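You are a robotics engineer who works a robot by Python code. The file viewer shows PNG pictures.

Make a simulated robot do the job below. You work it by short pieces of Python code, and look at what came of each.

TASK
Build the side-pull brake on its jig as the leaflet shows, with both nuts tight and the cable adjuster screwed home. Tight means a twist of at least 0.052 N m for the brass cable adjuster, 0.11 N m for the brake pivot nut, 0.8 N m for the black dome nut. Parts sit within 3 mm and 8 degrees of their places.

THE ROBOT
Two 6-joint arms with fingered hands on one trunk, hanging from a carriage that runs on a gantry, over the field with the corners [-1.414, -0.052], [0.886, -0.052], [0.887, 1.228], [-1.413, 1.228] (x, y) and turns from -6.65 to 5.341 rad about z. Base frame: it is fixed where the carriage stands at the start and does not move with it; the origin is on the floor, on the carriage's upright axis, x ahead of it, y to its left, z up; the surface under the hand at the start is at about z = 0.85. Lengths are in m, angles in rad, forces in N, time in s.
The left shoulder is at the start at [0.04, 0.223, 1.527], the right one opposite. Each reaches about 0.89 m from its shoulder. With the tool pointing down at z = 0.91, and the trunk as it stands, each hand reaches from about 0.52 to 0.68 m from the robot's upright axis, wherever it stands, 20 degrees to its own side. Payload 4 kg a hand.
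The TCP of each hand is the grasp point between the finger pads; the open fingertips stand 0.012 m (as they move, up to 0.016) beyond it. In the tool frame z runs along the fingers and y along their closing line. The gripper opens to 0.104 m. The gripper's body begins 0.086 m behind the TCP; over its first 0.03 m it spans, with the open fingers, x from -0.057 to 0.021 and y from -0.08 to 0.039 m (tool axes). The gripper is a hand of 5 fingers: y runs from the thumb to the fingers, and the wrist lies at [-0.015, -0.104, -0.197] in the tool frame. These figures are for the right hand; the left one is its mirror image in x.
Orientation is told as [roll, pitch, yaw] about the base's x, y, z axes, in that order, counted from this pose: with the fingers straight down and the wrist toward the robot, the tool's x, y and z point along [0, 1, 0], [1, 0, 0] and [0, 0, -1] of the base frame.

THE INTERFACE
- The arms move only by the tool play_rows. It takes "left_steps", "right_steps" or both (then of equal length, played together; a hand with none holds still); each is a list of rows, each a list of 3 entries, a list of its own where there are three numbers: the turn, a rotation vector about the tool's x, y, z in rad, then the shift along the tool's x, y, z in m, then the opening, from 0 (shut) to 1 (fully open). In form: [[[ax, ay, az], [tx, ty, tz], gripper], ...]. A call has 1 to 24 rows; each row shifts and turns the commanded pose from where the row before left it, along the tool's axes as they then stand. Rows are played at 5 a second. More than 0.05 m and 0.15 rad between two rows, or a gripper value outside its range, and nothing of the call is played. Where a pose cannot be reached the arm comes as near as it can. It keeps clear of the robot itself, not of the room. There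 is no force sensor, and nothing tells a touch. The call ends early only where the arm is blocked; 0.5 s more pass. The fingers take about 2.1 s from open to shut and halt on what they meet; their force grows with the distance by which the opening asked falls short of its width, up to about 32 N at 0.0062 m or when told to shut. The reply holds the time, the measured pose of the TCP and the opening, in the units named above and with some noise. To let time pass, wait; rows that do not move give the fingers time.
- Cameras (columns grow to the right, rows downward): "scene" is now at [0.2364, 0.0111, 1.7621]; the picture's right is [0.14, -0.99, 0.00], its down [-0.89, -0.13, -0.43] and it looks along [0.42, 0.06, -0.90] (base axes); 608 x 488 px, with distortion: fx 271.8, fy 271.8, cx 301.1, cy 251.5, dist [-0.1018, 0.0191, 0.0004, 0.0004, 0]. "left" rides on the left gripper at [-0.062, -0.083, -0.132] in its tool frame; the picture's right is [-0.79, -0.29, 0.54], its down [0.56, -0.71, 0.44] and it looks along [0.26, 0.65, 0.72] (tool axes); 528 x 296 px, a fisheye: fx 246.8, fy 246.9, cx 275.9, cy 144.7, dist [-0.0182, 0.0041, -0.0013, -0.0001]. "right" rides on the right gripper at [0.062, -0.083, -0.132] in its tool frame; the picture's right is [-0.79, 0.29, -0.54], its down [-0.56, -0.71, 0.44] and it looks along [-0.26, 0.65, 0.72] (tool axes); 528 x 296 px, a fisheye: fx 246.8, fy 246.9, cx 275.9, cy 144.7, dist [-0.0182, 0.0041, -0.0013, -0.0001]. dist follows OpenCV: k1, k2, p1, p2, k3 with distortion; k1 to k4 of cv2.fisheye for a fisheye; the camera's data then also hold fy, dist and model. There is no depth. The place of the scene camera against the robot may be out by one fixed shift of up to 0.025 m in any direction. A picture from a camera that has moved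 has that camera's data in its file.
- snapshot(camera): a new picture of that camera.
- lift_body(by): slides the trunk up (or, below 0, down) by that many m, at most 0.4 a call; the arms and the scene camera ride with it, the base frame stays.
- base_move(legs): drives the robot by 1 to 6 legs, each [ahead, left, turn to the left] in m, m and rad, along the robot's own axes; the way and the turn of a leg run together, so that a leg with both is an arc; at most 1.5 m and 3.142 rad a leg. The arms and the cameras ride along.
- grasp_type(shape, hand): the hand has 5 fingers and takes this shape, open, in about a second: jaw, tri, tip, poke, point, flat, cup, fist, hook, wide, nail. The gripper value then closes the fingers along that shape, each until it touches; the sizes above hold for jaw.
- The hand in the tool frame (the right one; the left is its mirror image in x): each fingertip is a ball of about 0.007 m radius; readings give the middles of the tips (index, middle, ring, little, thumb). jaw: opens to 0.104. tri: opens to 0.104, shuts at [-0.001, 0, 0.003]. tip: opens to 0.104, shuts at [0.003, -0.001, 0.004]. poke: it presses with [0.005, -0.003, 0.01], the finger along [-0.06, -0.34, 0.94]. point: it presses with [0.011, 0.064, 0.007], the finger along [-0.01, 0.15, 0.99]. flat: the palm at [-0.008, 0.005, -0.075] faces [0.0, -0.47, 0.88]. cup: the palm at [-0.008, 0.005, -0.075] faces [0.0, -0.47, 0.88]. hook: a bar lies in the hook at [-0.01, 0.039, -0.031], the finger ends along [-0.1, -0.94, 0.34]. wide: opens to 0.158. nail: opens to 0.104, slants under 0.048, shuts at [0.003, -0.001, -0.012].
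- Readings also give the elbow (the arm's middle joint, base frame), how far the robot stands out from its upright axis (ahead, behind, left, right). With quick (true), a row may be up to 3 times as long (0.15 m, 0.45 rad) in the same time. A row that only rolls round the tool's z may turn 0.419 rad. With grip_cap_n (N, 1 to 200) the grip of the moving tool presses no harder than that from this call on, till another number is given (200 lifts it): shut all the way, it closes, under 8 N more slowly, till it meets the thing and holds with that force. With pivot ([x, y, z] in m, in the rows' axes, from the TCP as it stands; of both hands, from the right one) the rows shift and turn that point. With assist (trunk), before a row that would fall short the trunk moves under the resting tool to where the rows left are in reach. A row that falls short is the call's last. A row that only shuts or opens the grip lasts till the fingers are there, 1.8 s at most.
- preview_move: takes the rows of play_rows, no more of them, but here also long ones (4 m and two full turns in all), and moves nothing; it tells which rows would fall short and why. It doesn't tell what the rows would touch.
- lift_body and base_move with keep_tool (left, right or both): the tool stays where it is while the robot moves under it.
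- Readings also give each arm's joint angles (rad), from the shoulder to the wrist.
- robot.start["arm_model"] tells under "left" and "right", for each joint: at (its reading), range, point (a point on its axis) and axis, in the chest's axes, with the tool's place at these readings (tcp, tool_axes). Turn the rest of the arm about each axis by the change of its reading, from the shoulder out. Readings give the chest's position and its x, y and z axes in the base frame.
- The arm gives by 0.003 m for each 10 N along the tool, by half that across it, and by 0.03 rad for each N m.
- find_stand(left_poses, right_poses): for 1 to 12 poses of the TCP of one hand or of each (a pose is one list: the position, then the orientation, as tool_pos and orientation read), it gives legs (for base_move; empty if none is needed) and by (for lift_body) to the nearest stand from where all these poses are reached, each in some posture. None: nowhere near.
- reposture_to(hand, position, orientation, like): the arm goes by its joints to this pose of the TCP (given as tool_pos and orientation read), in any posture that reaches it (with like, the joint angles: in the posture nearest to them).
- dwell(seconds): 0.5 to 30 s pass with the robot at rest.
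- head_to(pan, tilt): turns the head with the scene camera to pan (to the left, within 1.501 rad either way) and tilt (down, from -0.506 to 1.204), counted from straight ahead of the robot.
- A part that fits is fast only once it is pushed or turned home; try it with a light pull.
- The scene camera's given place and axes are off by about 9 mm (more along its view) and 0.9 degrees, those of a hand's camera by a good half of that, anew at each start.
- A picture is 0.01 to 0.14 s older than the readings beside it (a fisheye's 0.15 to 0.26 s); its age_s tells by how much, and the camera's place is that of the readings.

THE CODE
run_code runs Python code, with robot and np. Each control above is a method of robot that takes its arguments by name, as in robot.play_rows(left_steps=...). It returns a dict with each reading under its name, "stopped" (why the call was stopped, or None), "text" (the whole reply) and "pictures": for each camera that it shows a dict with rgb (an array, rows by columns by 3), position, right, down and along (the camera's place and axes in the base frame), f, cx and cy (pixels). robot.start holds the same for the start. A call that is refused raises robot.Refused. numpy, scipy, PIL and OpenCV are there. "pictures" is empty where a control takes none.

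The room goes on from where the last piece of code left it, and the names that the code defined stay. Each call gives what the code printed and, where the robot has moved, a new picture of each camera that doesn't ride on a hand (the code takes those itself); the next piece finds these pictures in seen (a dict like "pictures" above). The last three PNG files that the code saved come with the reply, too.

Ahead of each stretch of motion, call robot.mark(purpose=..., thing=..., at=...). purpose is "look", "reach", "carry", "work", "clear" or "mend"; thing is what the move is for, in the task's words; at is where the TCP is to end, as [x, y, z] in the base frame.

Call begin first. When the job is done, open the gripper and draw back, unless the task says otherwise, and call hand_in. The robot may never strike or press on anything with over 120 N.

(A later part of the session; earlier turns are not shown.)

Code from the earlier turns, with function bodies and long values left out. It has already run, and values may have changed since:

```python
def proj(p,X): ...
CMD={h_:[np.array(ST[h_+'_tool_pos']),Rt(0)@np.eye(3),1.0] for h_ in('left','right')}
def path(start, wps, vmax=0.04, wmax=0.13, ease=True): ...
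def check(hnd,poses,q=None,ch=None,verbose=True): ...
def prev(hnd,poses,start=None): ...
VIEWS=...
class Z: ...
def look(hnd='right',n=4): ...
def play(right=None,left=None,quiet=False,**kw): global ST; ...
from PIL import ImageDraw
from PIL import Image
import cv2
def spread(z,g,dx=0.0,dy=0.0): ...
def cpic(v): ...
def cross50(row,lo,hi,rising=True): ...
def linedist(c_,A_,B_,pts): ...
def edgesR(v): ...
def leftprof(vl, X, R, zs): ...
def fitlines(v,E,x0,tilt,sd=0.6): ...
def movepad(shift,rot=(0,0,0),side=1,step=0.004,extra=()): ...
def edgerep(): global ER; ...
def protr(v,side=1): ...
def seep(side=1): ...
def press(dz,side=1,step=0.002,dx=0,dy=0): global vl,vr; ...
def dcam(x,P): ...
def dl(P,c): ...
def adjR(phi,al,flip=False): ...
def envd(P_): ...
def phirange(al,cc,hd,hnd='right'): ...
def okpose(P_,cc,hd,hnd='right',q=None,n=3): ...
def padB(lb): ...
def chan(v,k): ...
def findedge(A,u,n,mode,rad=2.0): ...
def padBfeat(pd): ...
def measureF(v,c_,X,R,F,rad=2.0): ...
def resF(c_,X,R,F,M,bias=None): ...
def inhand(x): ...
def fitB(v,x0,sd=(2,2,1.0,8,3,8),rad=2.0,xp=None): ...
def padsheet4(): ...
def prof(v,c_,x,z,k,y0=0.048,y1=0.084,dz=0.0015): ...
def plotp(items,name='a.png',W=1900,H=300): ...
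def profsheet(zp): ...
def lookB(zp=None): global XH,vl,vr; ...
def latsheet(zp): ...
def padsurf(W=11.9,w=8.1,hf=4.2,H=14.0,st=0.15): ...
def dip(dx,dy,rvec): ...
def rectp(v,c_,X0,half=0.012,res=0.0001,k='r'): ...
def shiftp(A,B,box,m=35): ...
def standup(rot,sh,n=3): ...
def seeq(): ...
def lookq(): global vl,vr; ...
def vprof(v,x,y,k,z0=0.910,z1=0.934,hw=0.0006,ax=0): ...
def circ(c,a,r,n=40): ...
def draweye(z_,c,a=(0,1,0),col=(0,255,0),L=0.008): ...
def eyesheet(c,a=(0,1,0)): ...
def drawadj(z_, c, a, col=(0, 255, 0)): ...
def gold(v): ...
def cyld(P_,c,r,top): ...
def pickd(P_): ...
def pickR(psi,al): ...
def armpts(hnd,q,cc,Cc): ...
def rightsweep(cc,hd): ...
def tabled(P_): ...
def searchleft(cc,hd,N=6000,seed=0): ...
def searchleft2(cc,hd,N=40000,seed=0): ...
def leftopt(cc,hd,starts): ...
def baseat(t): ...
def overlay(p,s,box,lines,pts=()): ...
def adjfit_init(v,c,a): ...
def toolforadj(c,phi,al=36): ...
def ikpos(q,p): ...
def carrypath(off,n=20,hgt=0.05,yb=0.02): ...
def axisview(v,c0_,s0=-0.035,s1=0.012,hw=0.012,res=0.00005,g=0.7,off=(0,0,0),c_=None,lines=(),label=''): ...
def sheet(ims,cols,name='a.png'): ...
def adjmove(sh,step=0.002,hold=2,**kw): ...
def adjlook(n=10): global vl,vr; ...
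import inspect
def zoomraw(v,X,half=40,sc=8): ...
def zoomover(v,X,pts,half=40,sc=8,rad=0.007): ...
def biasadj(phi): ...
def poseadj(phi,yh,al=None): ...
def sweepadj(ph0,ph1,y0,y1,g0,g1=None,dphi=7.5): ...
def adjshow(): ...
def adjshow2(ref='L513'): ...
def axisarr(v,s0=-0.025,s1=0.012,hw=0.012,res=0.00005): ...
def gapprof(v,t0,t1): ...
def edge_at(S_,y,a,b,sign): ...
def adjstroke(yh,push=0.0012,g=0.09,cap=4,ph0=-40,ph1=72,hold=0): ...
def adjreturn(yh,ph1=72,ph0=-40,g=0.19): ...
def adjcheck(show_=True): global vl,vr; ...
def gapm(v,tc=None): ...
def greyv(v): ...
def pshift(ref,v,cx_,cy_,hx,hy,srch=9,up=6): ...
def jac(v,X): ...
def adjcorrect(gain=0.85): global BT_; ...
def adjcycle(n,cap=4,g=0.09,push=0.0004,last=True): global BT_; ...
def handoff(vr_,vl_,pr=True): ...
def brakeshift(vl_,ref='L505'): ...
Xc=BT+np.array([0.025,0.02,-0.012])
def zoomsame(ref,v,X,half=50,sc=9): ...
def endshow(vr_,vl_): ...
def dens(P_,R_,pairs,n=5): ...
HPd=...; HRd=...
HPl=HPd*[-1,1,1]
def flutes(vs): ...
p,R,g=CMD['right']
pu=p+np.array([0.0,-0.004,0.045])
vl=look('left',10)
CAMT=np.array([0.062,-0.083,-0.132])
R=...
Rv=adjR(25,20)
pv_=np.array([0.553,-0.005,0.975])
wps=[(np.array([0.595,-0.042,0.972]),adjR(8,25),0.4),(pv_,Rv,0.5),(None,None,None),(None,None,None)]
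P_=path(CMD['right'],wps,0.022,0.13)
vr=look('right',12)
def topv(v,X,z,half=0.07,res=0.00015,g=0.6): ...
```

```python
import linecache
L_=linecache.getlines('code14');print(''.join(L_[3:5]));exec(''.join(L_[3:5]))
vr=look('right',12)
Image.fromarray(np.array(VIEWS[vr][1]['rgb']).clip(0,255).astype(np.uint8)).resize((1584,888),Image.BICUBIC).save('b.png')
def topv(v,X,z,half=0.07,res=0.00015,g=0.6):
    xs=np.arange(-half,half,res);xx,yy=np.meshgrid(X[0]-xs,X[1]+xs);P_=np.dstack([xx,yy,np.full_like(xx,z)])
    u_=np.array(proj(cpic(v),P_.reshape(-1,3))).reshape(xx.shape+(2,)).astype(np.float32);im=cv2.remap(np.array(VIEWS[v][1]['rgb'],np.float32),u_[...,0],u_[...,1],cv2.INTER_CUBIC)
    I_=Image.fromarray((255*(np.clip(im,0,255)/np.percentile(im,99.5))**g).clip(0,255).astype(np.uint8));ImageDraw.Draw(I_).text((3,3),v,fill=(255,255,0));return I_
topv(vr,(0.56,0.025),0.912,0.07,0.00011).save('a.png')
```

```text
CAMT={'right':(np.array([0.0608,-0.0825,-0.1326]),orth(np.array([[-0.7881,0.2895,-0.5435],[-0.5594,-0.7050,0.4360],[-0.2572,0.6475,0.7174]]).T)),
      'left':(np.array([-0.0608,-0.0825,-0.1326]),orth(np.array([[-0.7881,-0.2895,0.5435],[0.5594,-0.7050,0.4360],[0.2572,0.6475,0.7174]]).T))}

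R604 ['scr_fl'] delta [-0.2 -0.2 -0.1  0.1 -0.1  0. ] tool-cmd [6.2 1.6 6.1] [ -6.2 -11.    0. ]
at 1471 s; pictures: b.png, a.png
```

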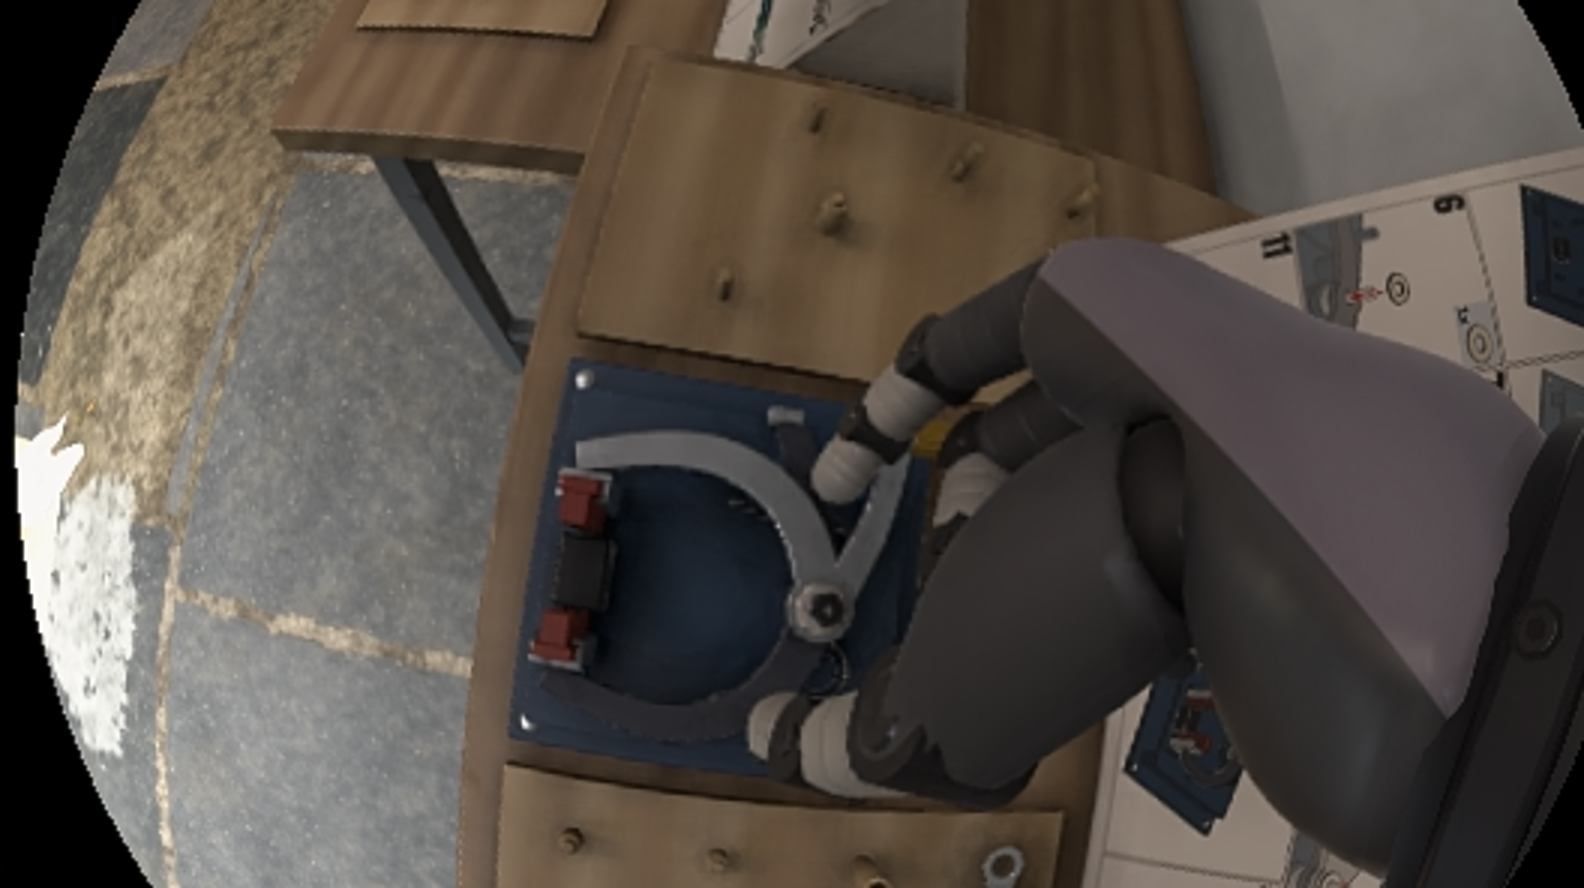

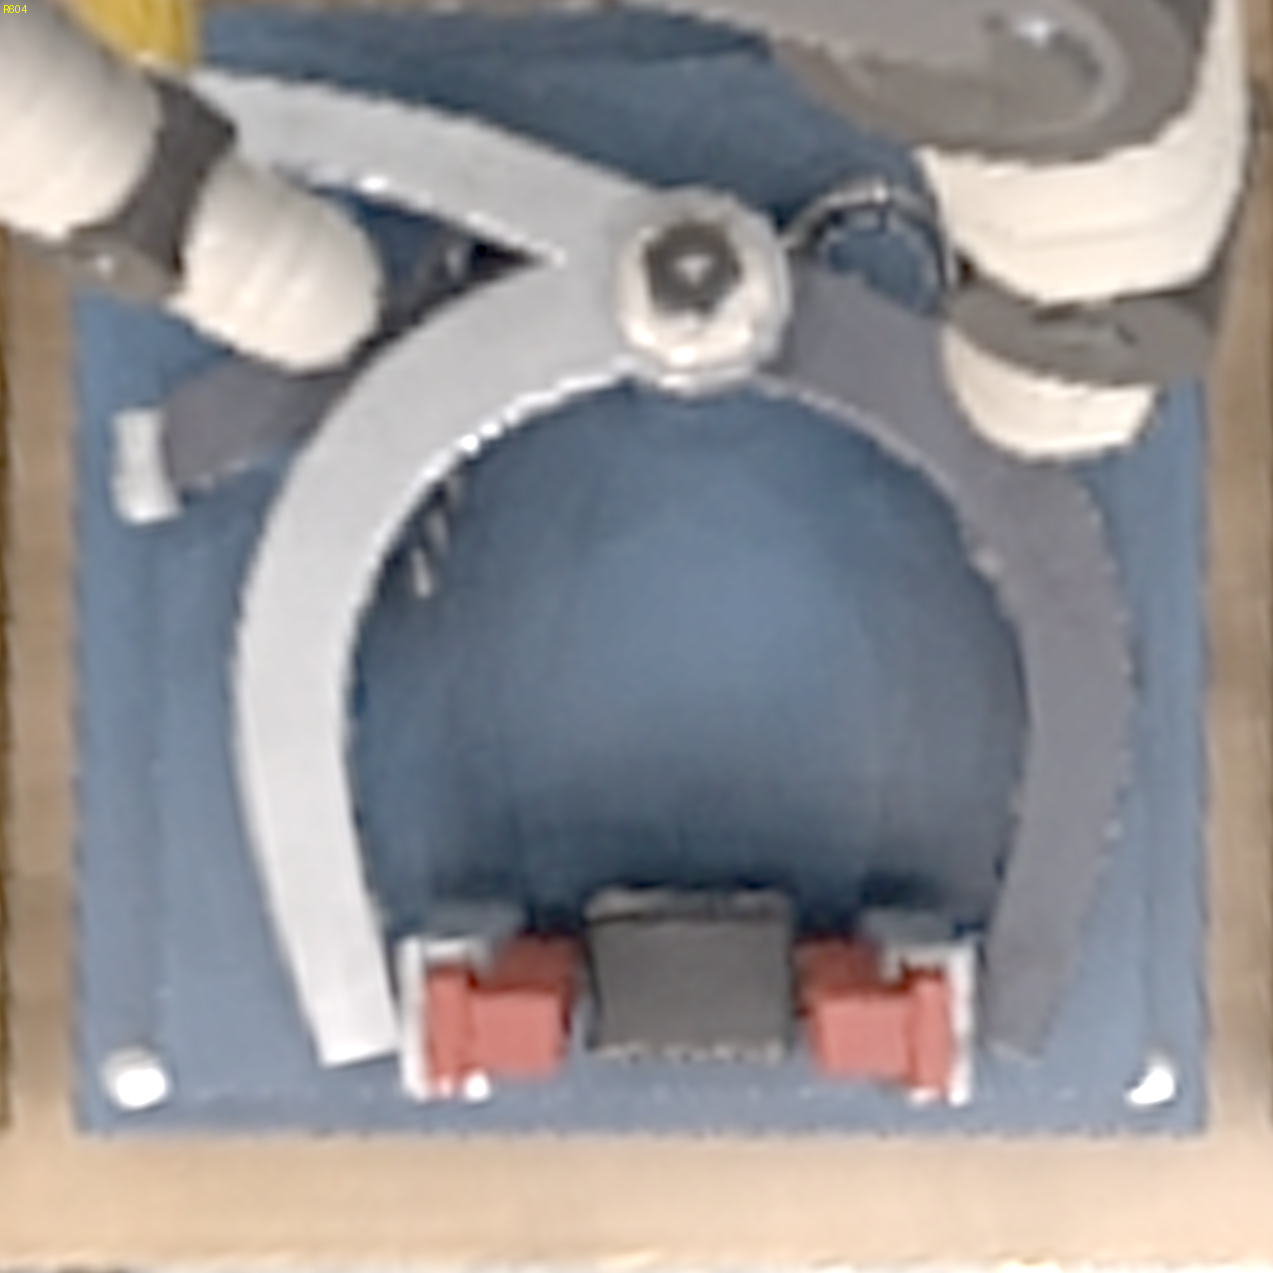

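```python
Hc=np.array([0.5545,0.066,0.915]);cand=[]
for v in VIEWS:
    if v[0]=='R' and v[1:].isdigit():
        try:
            c_=cpic(v);n=c_['position']-Hc;D_=np.linalg.norm(n)
            u_=np.array(proj(c_,np.array([Hc+[0.04,0,0],Hc-[0.04,0,0]])))
            if n[2]/D_>0.75 and D_<0.3 and (u_[:,0]>15).all() and (u_[:,0]<513).all() and (u_[:,1]>5).all() and (u_[:,1]<291).all():cand.append((v,round(D_,2),(n/D_).round(2).tolist()))
        except Exception as e:pass
print(len(cand));print(cand[:12]);print(cand[-45:])
```

```text
307
[('R4', np.float64(0.28), [-0.37, -0.04, 0.93]), ('R5', np.float64(0.21), [-0.5, -0.05, 0.86]), ('R6', np.float64(0.17), [-0.62, -0.1, 0.77]), ('R7', np.float64(0.17), [-0.62, -0.11, 0.78]), ('R8', np.float64(0.18), [-0.57, -0.1, 0.81]), ('R9', np.float64(0.16), [-0.61, -0.08, 0.79]), ('R10', np.float64(0.16), [-0.61, -0.08, 0.79]), ('R11', np.float64(0.18), [-0.57, -0.07, 0.82]), ('R12', np.float64(0.18), [-0.55, -0.07, 0.83]), ('R15', np.float64(0.16), [-0.23, 0.11, 0.97]), ('R16', np.float64(0.16), [-0.03, -0.01, 1.0]), ('R17', np.float64(0.14), [-0.03, -0.02, 1.0])]
[('R471', np.float64(0.14), [-0.29, 0.07, 0.95]), ('R472', np.float64(0.13), [-0.2, 0.11, 0.97]), ('R473', np.float64(0.13), [-0.2, 0.11, 0.97]), ('R474', np.float64(0.13), [-0.14, 0.11, 0.98]), ('R475', np.float64(0.13), [-0.14, 0.11, 0.98]), ('R476', np.float64(0.16), [-0.56, -0.07, 0.83]), ('R477', np.float64(0.16), [-0.6, -0.15, 0.79]), ('R478', np.float64(0.17), [-0.61, -0.23, 0.75]), ('R479', np.float64(0.16), [-0.53, -0.19, 0.83]), ('R480', np.float64(0.17), [-0.52, -0.19, 0.83]), ('R481', np.float64(0.16), [-0.53, -0.17, 0.83]), ('R482', np.float64(0.17), [-0.59, -0.27, 0.76]), ('R483', np.float64(0.16), [-0.54, -0.19, 0.82]), ('R484', np.float64(0.17), [-0.58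, -0.27, 0.77]), ('R485', np.float64(0.17), [-0.54, -0.21, 0.81]), ('R486', np.float64(0.17), [-0.53, -0.21, 0.82]), ('R487', np.float64(0.17), [-0.53, -0.21, 0.82]), ('R489', np.float64(0.17), [-0.55, -0.24, 0.8]), ('R490', np.float64(0.17), [-0.54, -0.24, 0.8]), ('R491', np.float64(0.18), [-0.48, -0.28, 0.83]), ('R492', np.float64(0.18), [-0.42, -0.25, 0.87]), ('R493', np.float64(0.18), [-0.46, -0.28, 0.84]), ('R494', np.float64(0.19), [-0.46, -0.3, 0.83]), ('R495', np.float64(0.19), [-0.44, -0.26, 0.86]), ('R496', np.float64(0.16), [-0.28, -0.02, 0.96]), ('R497', np.float64(0.15), [-0.28, -0.03, 0.96]), ('R498', np.float64(0.15), [-0.24, -0.0, 0.97]), ('R516', np.float64(0.23), [-0.4, 0.28, 0.87]), ('R517', np.float64(0.19), [-0.36, 0.41, 0.84]), ('R518', np.float64(0.18), [-0.39, 0.44, 0.81]), ('R519', np.float64(0.17), [-0.38, 0.44, 0.81]), ('R520', np.float64(0.21), [-0.4, 0.34, 0.85]), ('R525', np.float64(0.21), [0.0, 0.33, 0.94]), ('R526', np.float64(0.21), [0.0, 0.33, 0.94]), ('R527', np.float64(0.21), [-0.01, 0.31, 0.95]), ('R528', np.float64(0.2), [-0.01, 0.32, 0.95]), ('R529', np.float64(0.19), [-0.02, 0.34, 0.94]), ('R530', np.float64(0.18), [-0.02, 0.36, 0.93]), ('R531', np.float64(0.19), [-0.02, 0.33, 0.94]), ('R532', np.float64(0.19), [0.02, 0.35, 0.94]), ('R533', np.float64(0.19), [0.02, 0.35, 0.94]), ('R534', np.float64(0.19), [0.01, 0.34, 0.94]), ('R535', np.float64(0.22), [-0.08, 0.3, 0.95]), ('R603', np.float64(0.23), [-0.01, -0.15, 0.99]), ('R604', np.float64(0.23), [-0.01, -0.15, 0.99])]
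at 1471 s; pictures: none, as the robot has not moved
```

```python
def topv2(v,z=0.9195,res=0.0001,g=0.6):
    xx,yy=np.meshgrid(0.5545-np.arange(-0.046,0.046,res),0.064+np.arange(-0.017,0.017,res));P_=np.dstack([xx,yy,np.full_like(xx,z)])
    u_=np.array(proj(cpic(v),P_.reshape(-1,3))).reshape(xx.shape+(2,)).astype(np.float32);im=cv2.remap(np.array(VIEWS[v][1]['rgb'],np.float32),u_[...,0],u_[...,1],cv2.INTER_CUBIC)
    I_=Image.fromarray((255*(np.clip(im,0,255)/np.percentile(im,99.5))**g).clip(0,255).astype(np.uint8));D_=ImageDraw.Draw(I_);D_.text((3,3),v,fill=(255,255,0))
    for x in range(10,920,50):D_.line([x,330,x,340],fill=(255,255,0))
    return I_
sheet([topv2(v) for v in ['R604','R535','R525','R498','R496','R475','R16','R17']],2)
```

```text
at 1471 s; pictures: a.png
```

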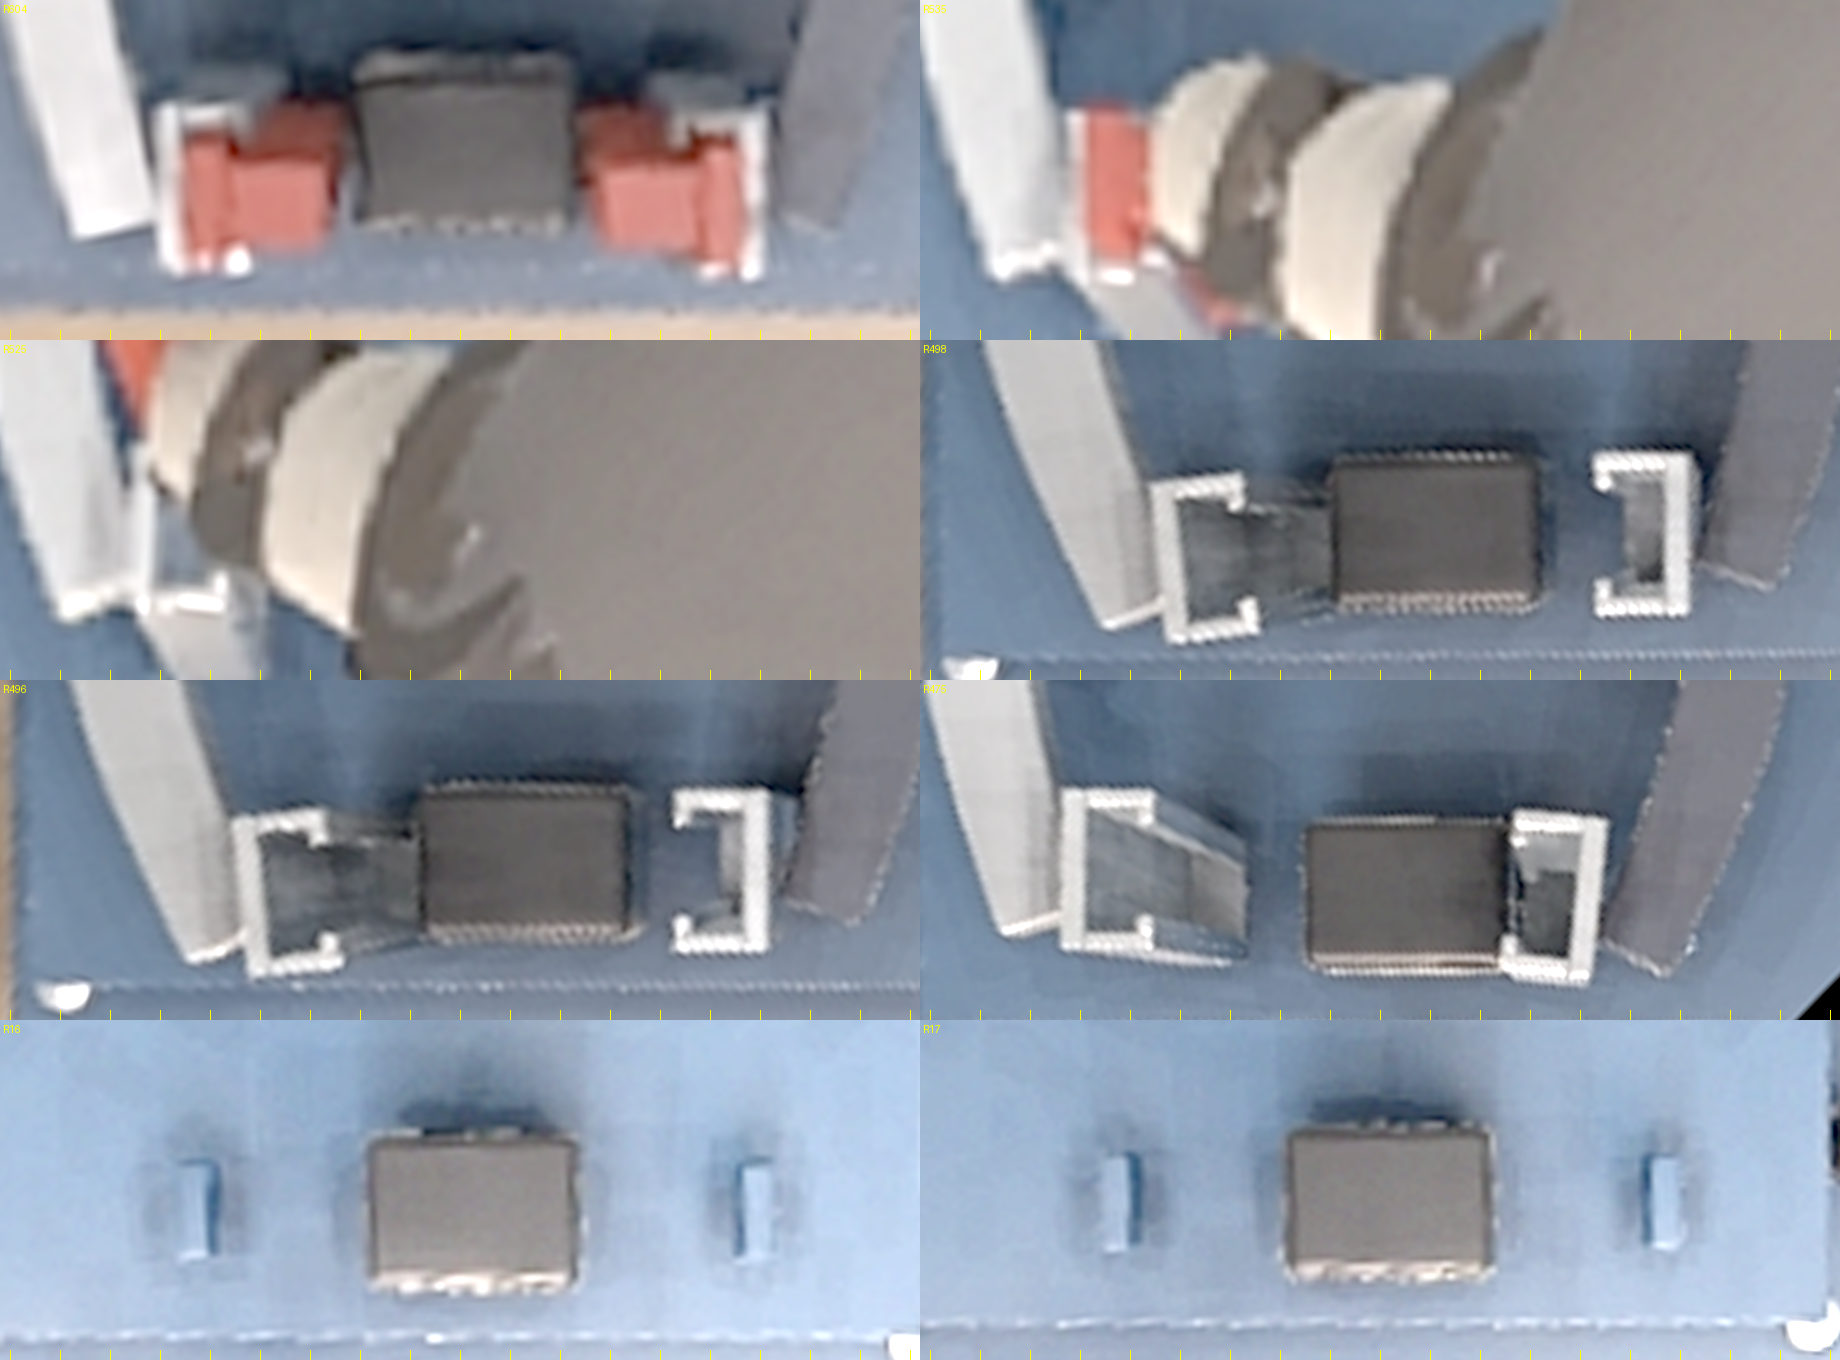

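```python
pr_,Rr_,gr_=CMD['right'];pl_,Rl_,gl_=CMD['left']
PR_=path(CMD['right'],[(pr_+np.array([-0.005,0.015,0.035]),None,0.6),(np.array([0.52,0.075,1.10]),None,1.0)],0.025)
PL_=path(CMD['left'],[(pl_+np.array([0.0,0.035,0.025]),None,0.2),(pl_+np.array([0.0,0.10,0.13]),None,1.0)],0.025)
check('right',PR_);check('left',PL_)
print(prev('right',PR_),prev('left',PL_))
def openpts(g):
    return np.array([[0.006,0.008+0.052*g,0.003],[0,-0.008-0.052*g,0.003],[0.02,0.03+0.04*g,-0.03],[0.0,-0.03-0.035*g,-0.03]])
for q_,R_,g_ in PL_:
    W_=q_+np.vstack([HPl,openpts(g_)*[-1,1,1]])@R_.T;print(round(float((envd(W_)-np.r_[HRd,[0.008]*4]).min()),3),end=' ')
print()
for q_,R_,g_ in PR_:
    W_=q_+np.vstack([HPd,openpts(g_)])@R_.T;print(round(float((envd(W_)-np.r_[HRd,[0.008]*4]).min()),3),end=' ')
print(len(PR_),len(PL_))
```

```text
check right n 7 err 0.0726 margin 0.00 jump 0.08 q [-0.73  0.25  2.51  0.43 -1.74 -0.04]
check left n 7 err 0.0000 margin 0.06 jump 0.18 q [-0.34 -0.07  1.84  1.74 -1.18 -1.78]
right hand would fall short: row 5, 6, 7 (row 5: joint 3 at its end (1 is at the shoulder); short by 0.004 m and 0.0 rad; another posture of the arm reaches the last pose; with assist the robot looks for a place from which the rows are in reach) every row is in reach
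0.048 0.069 0.091 0.113 0.134 0.147 0.161 
0.041 0.056 0.073 0.092 0.106 0.121 0.138 7 7
at 1471 s; pictures: scene
```

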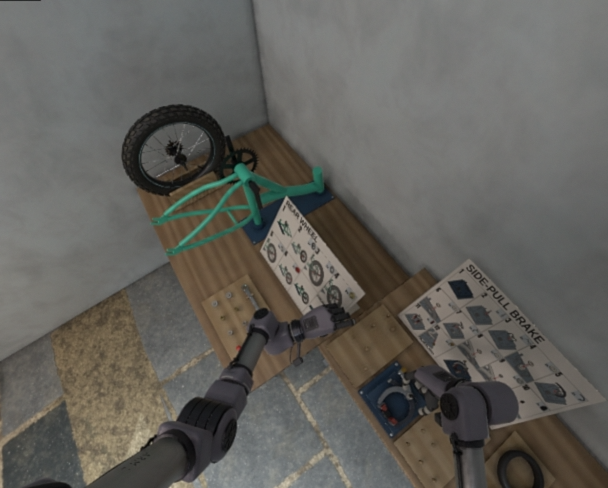

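```python
best=[]
for phi in (-20,-10,0,10):
    for al in (0,10,20):
        for tgt in ([0.53,0.0,1.09],[0.50,0.02,1.09],[0.53,0.04,1.08],[0.55,-0.02,1.10]):
            P_=path(CMD['right'],[(pr_+np.array([-0.003,0.003,0.022]),None,0.55),(np.array(tgt),adjR(phi,al),1.0)],0.025)
            w=check('right',P_,verbose=False)
            cl=min(float((envd(q_+np.vstack([HPd,openpts(g_)])@R_.T)-np.r_[HRd,[0.008]*4]).min()) for q_,R_,g_ in P_)
            if w[0]<1e-3:best.append((round(float(w[1]),2),phi,al,tgt,round(cl,3),len(P_)))
best.sort(reverse=True);print(best[:12])
```

```text
[(0.03, 0, 0, [0.55, -0.02, 1.1], 0.044, 6), (0.02, 10, 10, [0.53, 0.0, 1.09], 0.044, 5), (0.0, 10, 10, [0.55, -0.02, 1.1], 0.044, 6)]
at 1471 s; pictures: none, as the robot has not moved
```

```python
PR_=path(CMD['right'],[(pr_+np.array([0,0,0.035]),adjR(18,16),1.0)],0.008)
PL_=path(CMD['left'],[(pl_+np.array([0.0,0.03,0.015]),None,0.2),(pl_+np.array([0.0,0.08,0.05]),None,1.0)],0.022)
check('right',PR_);check('left',PL_);a_,b_=prev('right',PR_),prev('left',PL_);print(a_,b_)
clr_=[float((envd(q_+np.vstack([HPd,openpts(g_)])@R_.T)-np.r_[HRd,[0.008]*4]).min()) for q_,R_,g_ in PR_]
cll_=[float((envd(q_+np.vstack([HPl,openpts(g_)*[-1,1,1]])@R_.T)-np.r_[HRd,[0.008]*4]).min()) for q_,R_,g_ in PL_]
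print(np.round(clr_,3),np.round(cll_,3))
assert a_.startswith('every') and b_.startswith('every') and min(clr_+cll_)>0.015
robot.mark(purpose='clear',thing='brake',at=[0.559,-0.003,1.115])
play(right=PR_,left=PL_,quiet=True)
r_=robot.lift_body(by=0.10);print(r_['text'])
```

```text
check right n 5 err 0.0000 margin 0.23 jump 0.04 q [-0.59  0.39  2.28  0.57 -1.35 -0.14]
check left n 5 err 0.0000 margin 0.06 jump 0.14 q [-0.18 -0.07  1.43  1.84 -1.23 -2.06]
every row is in reach every row is in reach
[0.029 0.036 0.043 0.05  0.056] [0.043 0.06  0.075 0.082 0.081]
time_s: 1474.6
left_tool_pos: [0.814, 0.0851, 1.1016]
left_orientation: [0.106, -1.103, -1.97]
left_width: 0.0989
left_shape: nail
left_fingertips: [[-0.0108, 0.0565, 0.0026], [0.0094, -0.0041, -0.0475], [0.0262, -0.0072, -0.0554], [0.0423, -0.0093, -0.0618], [-0.0003, -0.0583, 0.0018]]
left_joint angles: [-0.19, -0.065, 0.0, 1.447, 1.833, -1.213, -2.033]
left_elbow: [0.716, 0.4941, 1.2762]
right_tool_pos: [0.5604, -0.0024, 1.1145]
right_orientation: [0.206, 0.289, -0.273]
right_width: 0.0989
right_shape: tip
right_fingertips: [[0.0107, 0.0569, 0.0033], [-0.0096, -0.0036, -0.0474], [-0.0249, -0.0074, -0.0558], [-0.0418, -0.0089, -0.0617], [0.0001, -0.0588, 0.0022]]
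right_joint angles: [-0.567, 0.372, 0.0, 2.297, 0.564, -1.375, -0.148]
right_elbow: [0.2572, 0.168, 1.3361]
trunk travel left (down, up): [-0.793, 0.007]
robot x, y, heading: [0.5781, 0.3513, -0.753]
stands out: [0.393, 0.174, 0.282, 0.415]
chest position: [0.5786, 0.3496, 1.6194]
chest axes: [[0.7301, -0.6834, 0.0], [0.6834, 0.7301, -0.0001], [0.0001, 0.0, 1.0]]
head pan, tilt: [0.145, 1.129]
at 1475 s; pictures: scene
```

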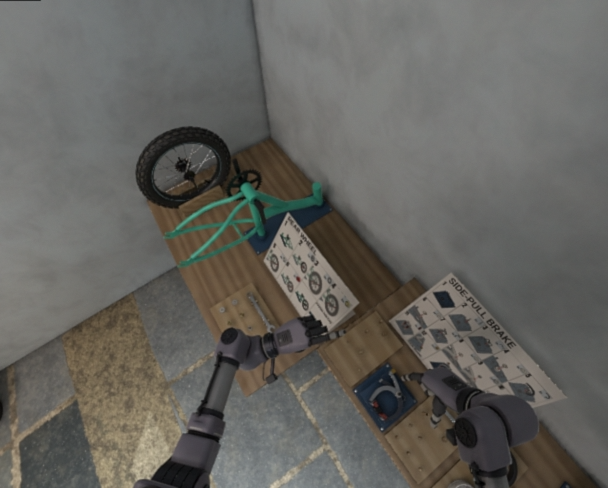

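```python
def snapavg(cam,n=10):
    return np.mean([robot.snapshot(camera=cam)['pictures'][cam]['rgb'].astype(np.float32) for _ in range(n)],0)
ir_=snapavg('right');il_=snapavg('left')
def up_(a,sc,g=0.7):return Image.fromarray((255*(np.clip(a,0,255)/np.percentile(a,99.5))**g).clip(0,255).astype(np.uint8)).resize((int(a.shape[1]*sc),int(a.shape[0]*sc)),Image.BICUBIC)
up_(ir_,3.4).save('a.png');up_(il_,3.4).save('b.png')
```

```text
at 1475 s; pictures: a.png, b.png
```

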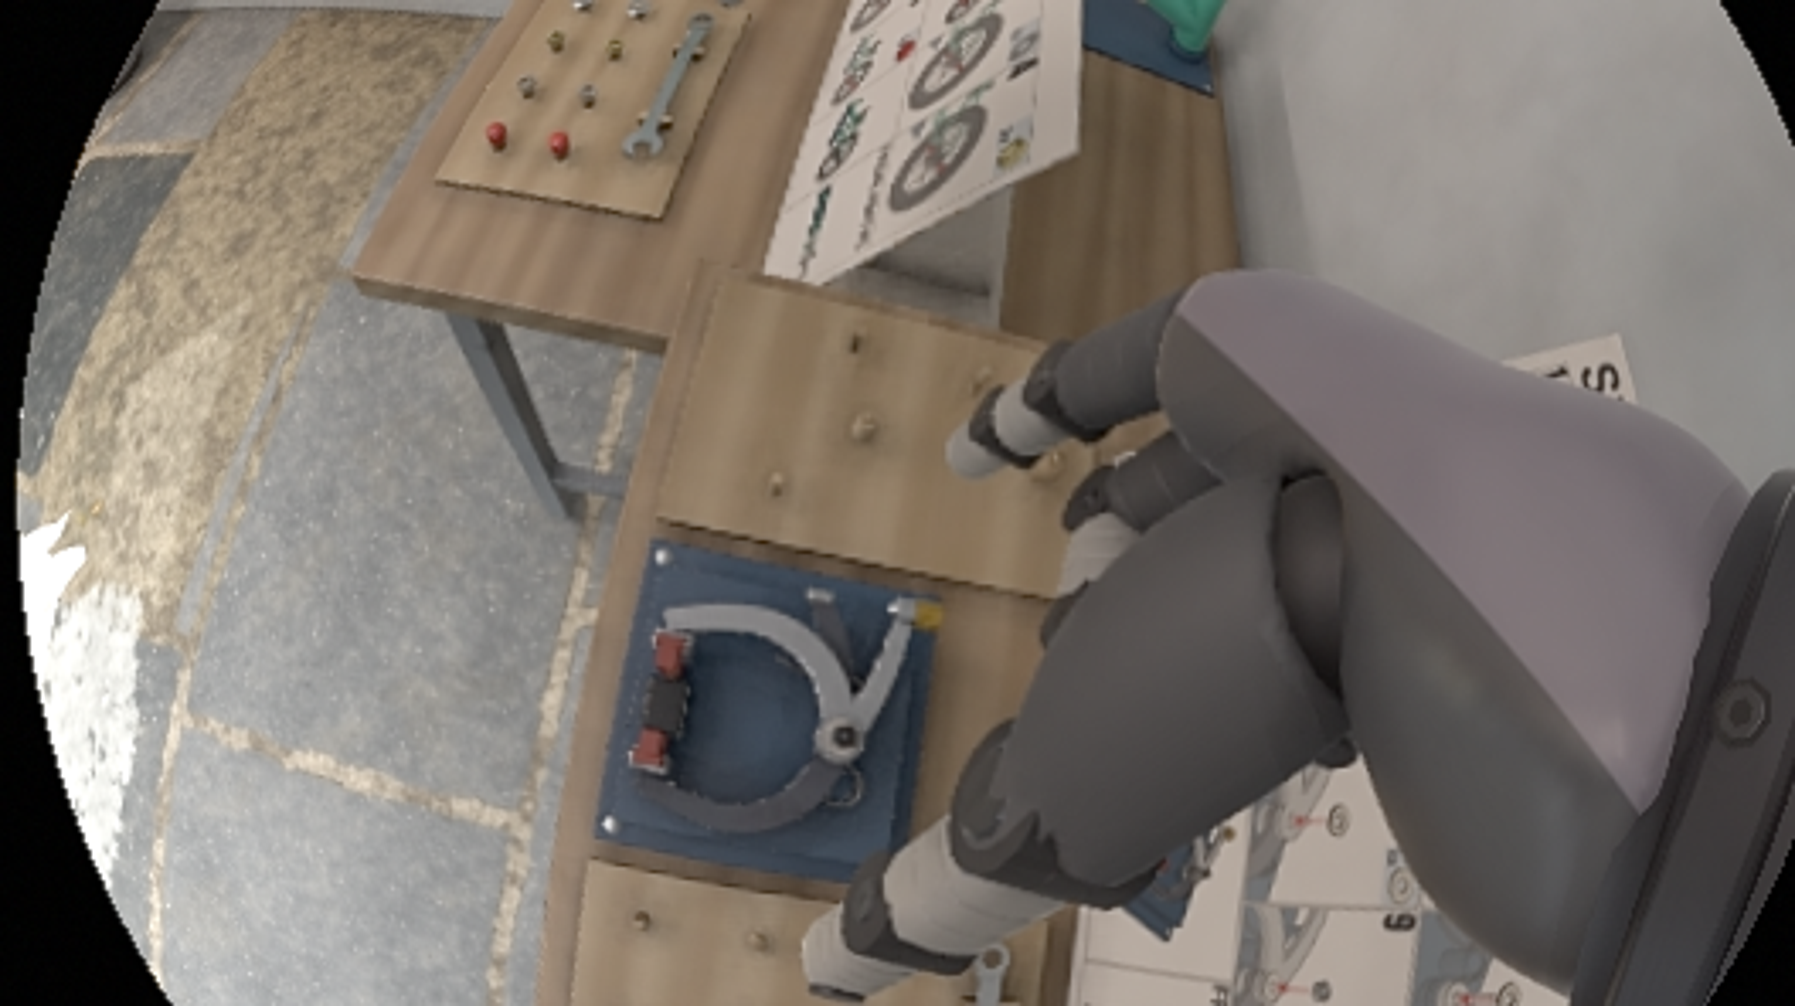

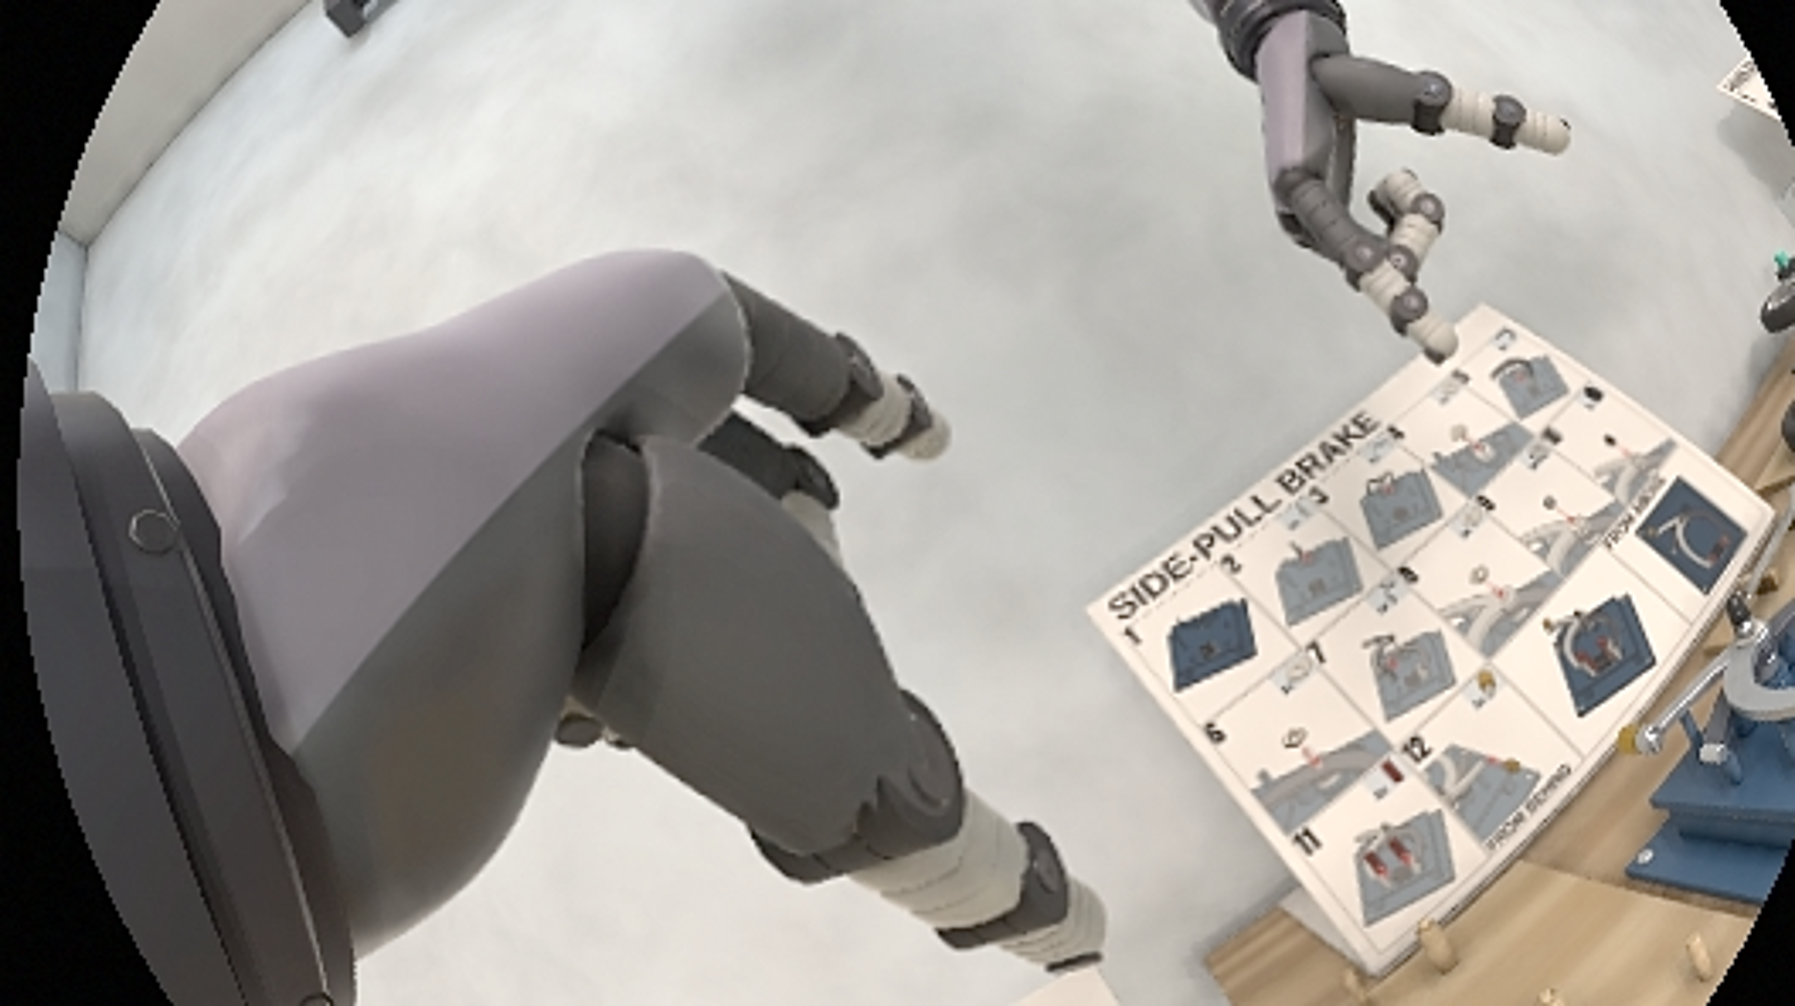

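Request:
hand_in()

```text
Handed in.
```

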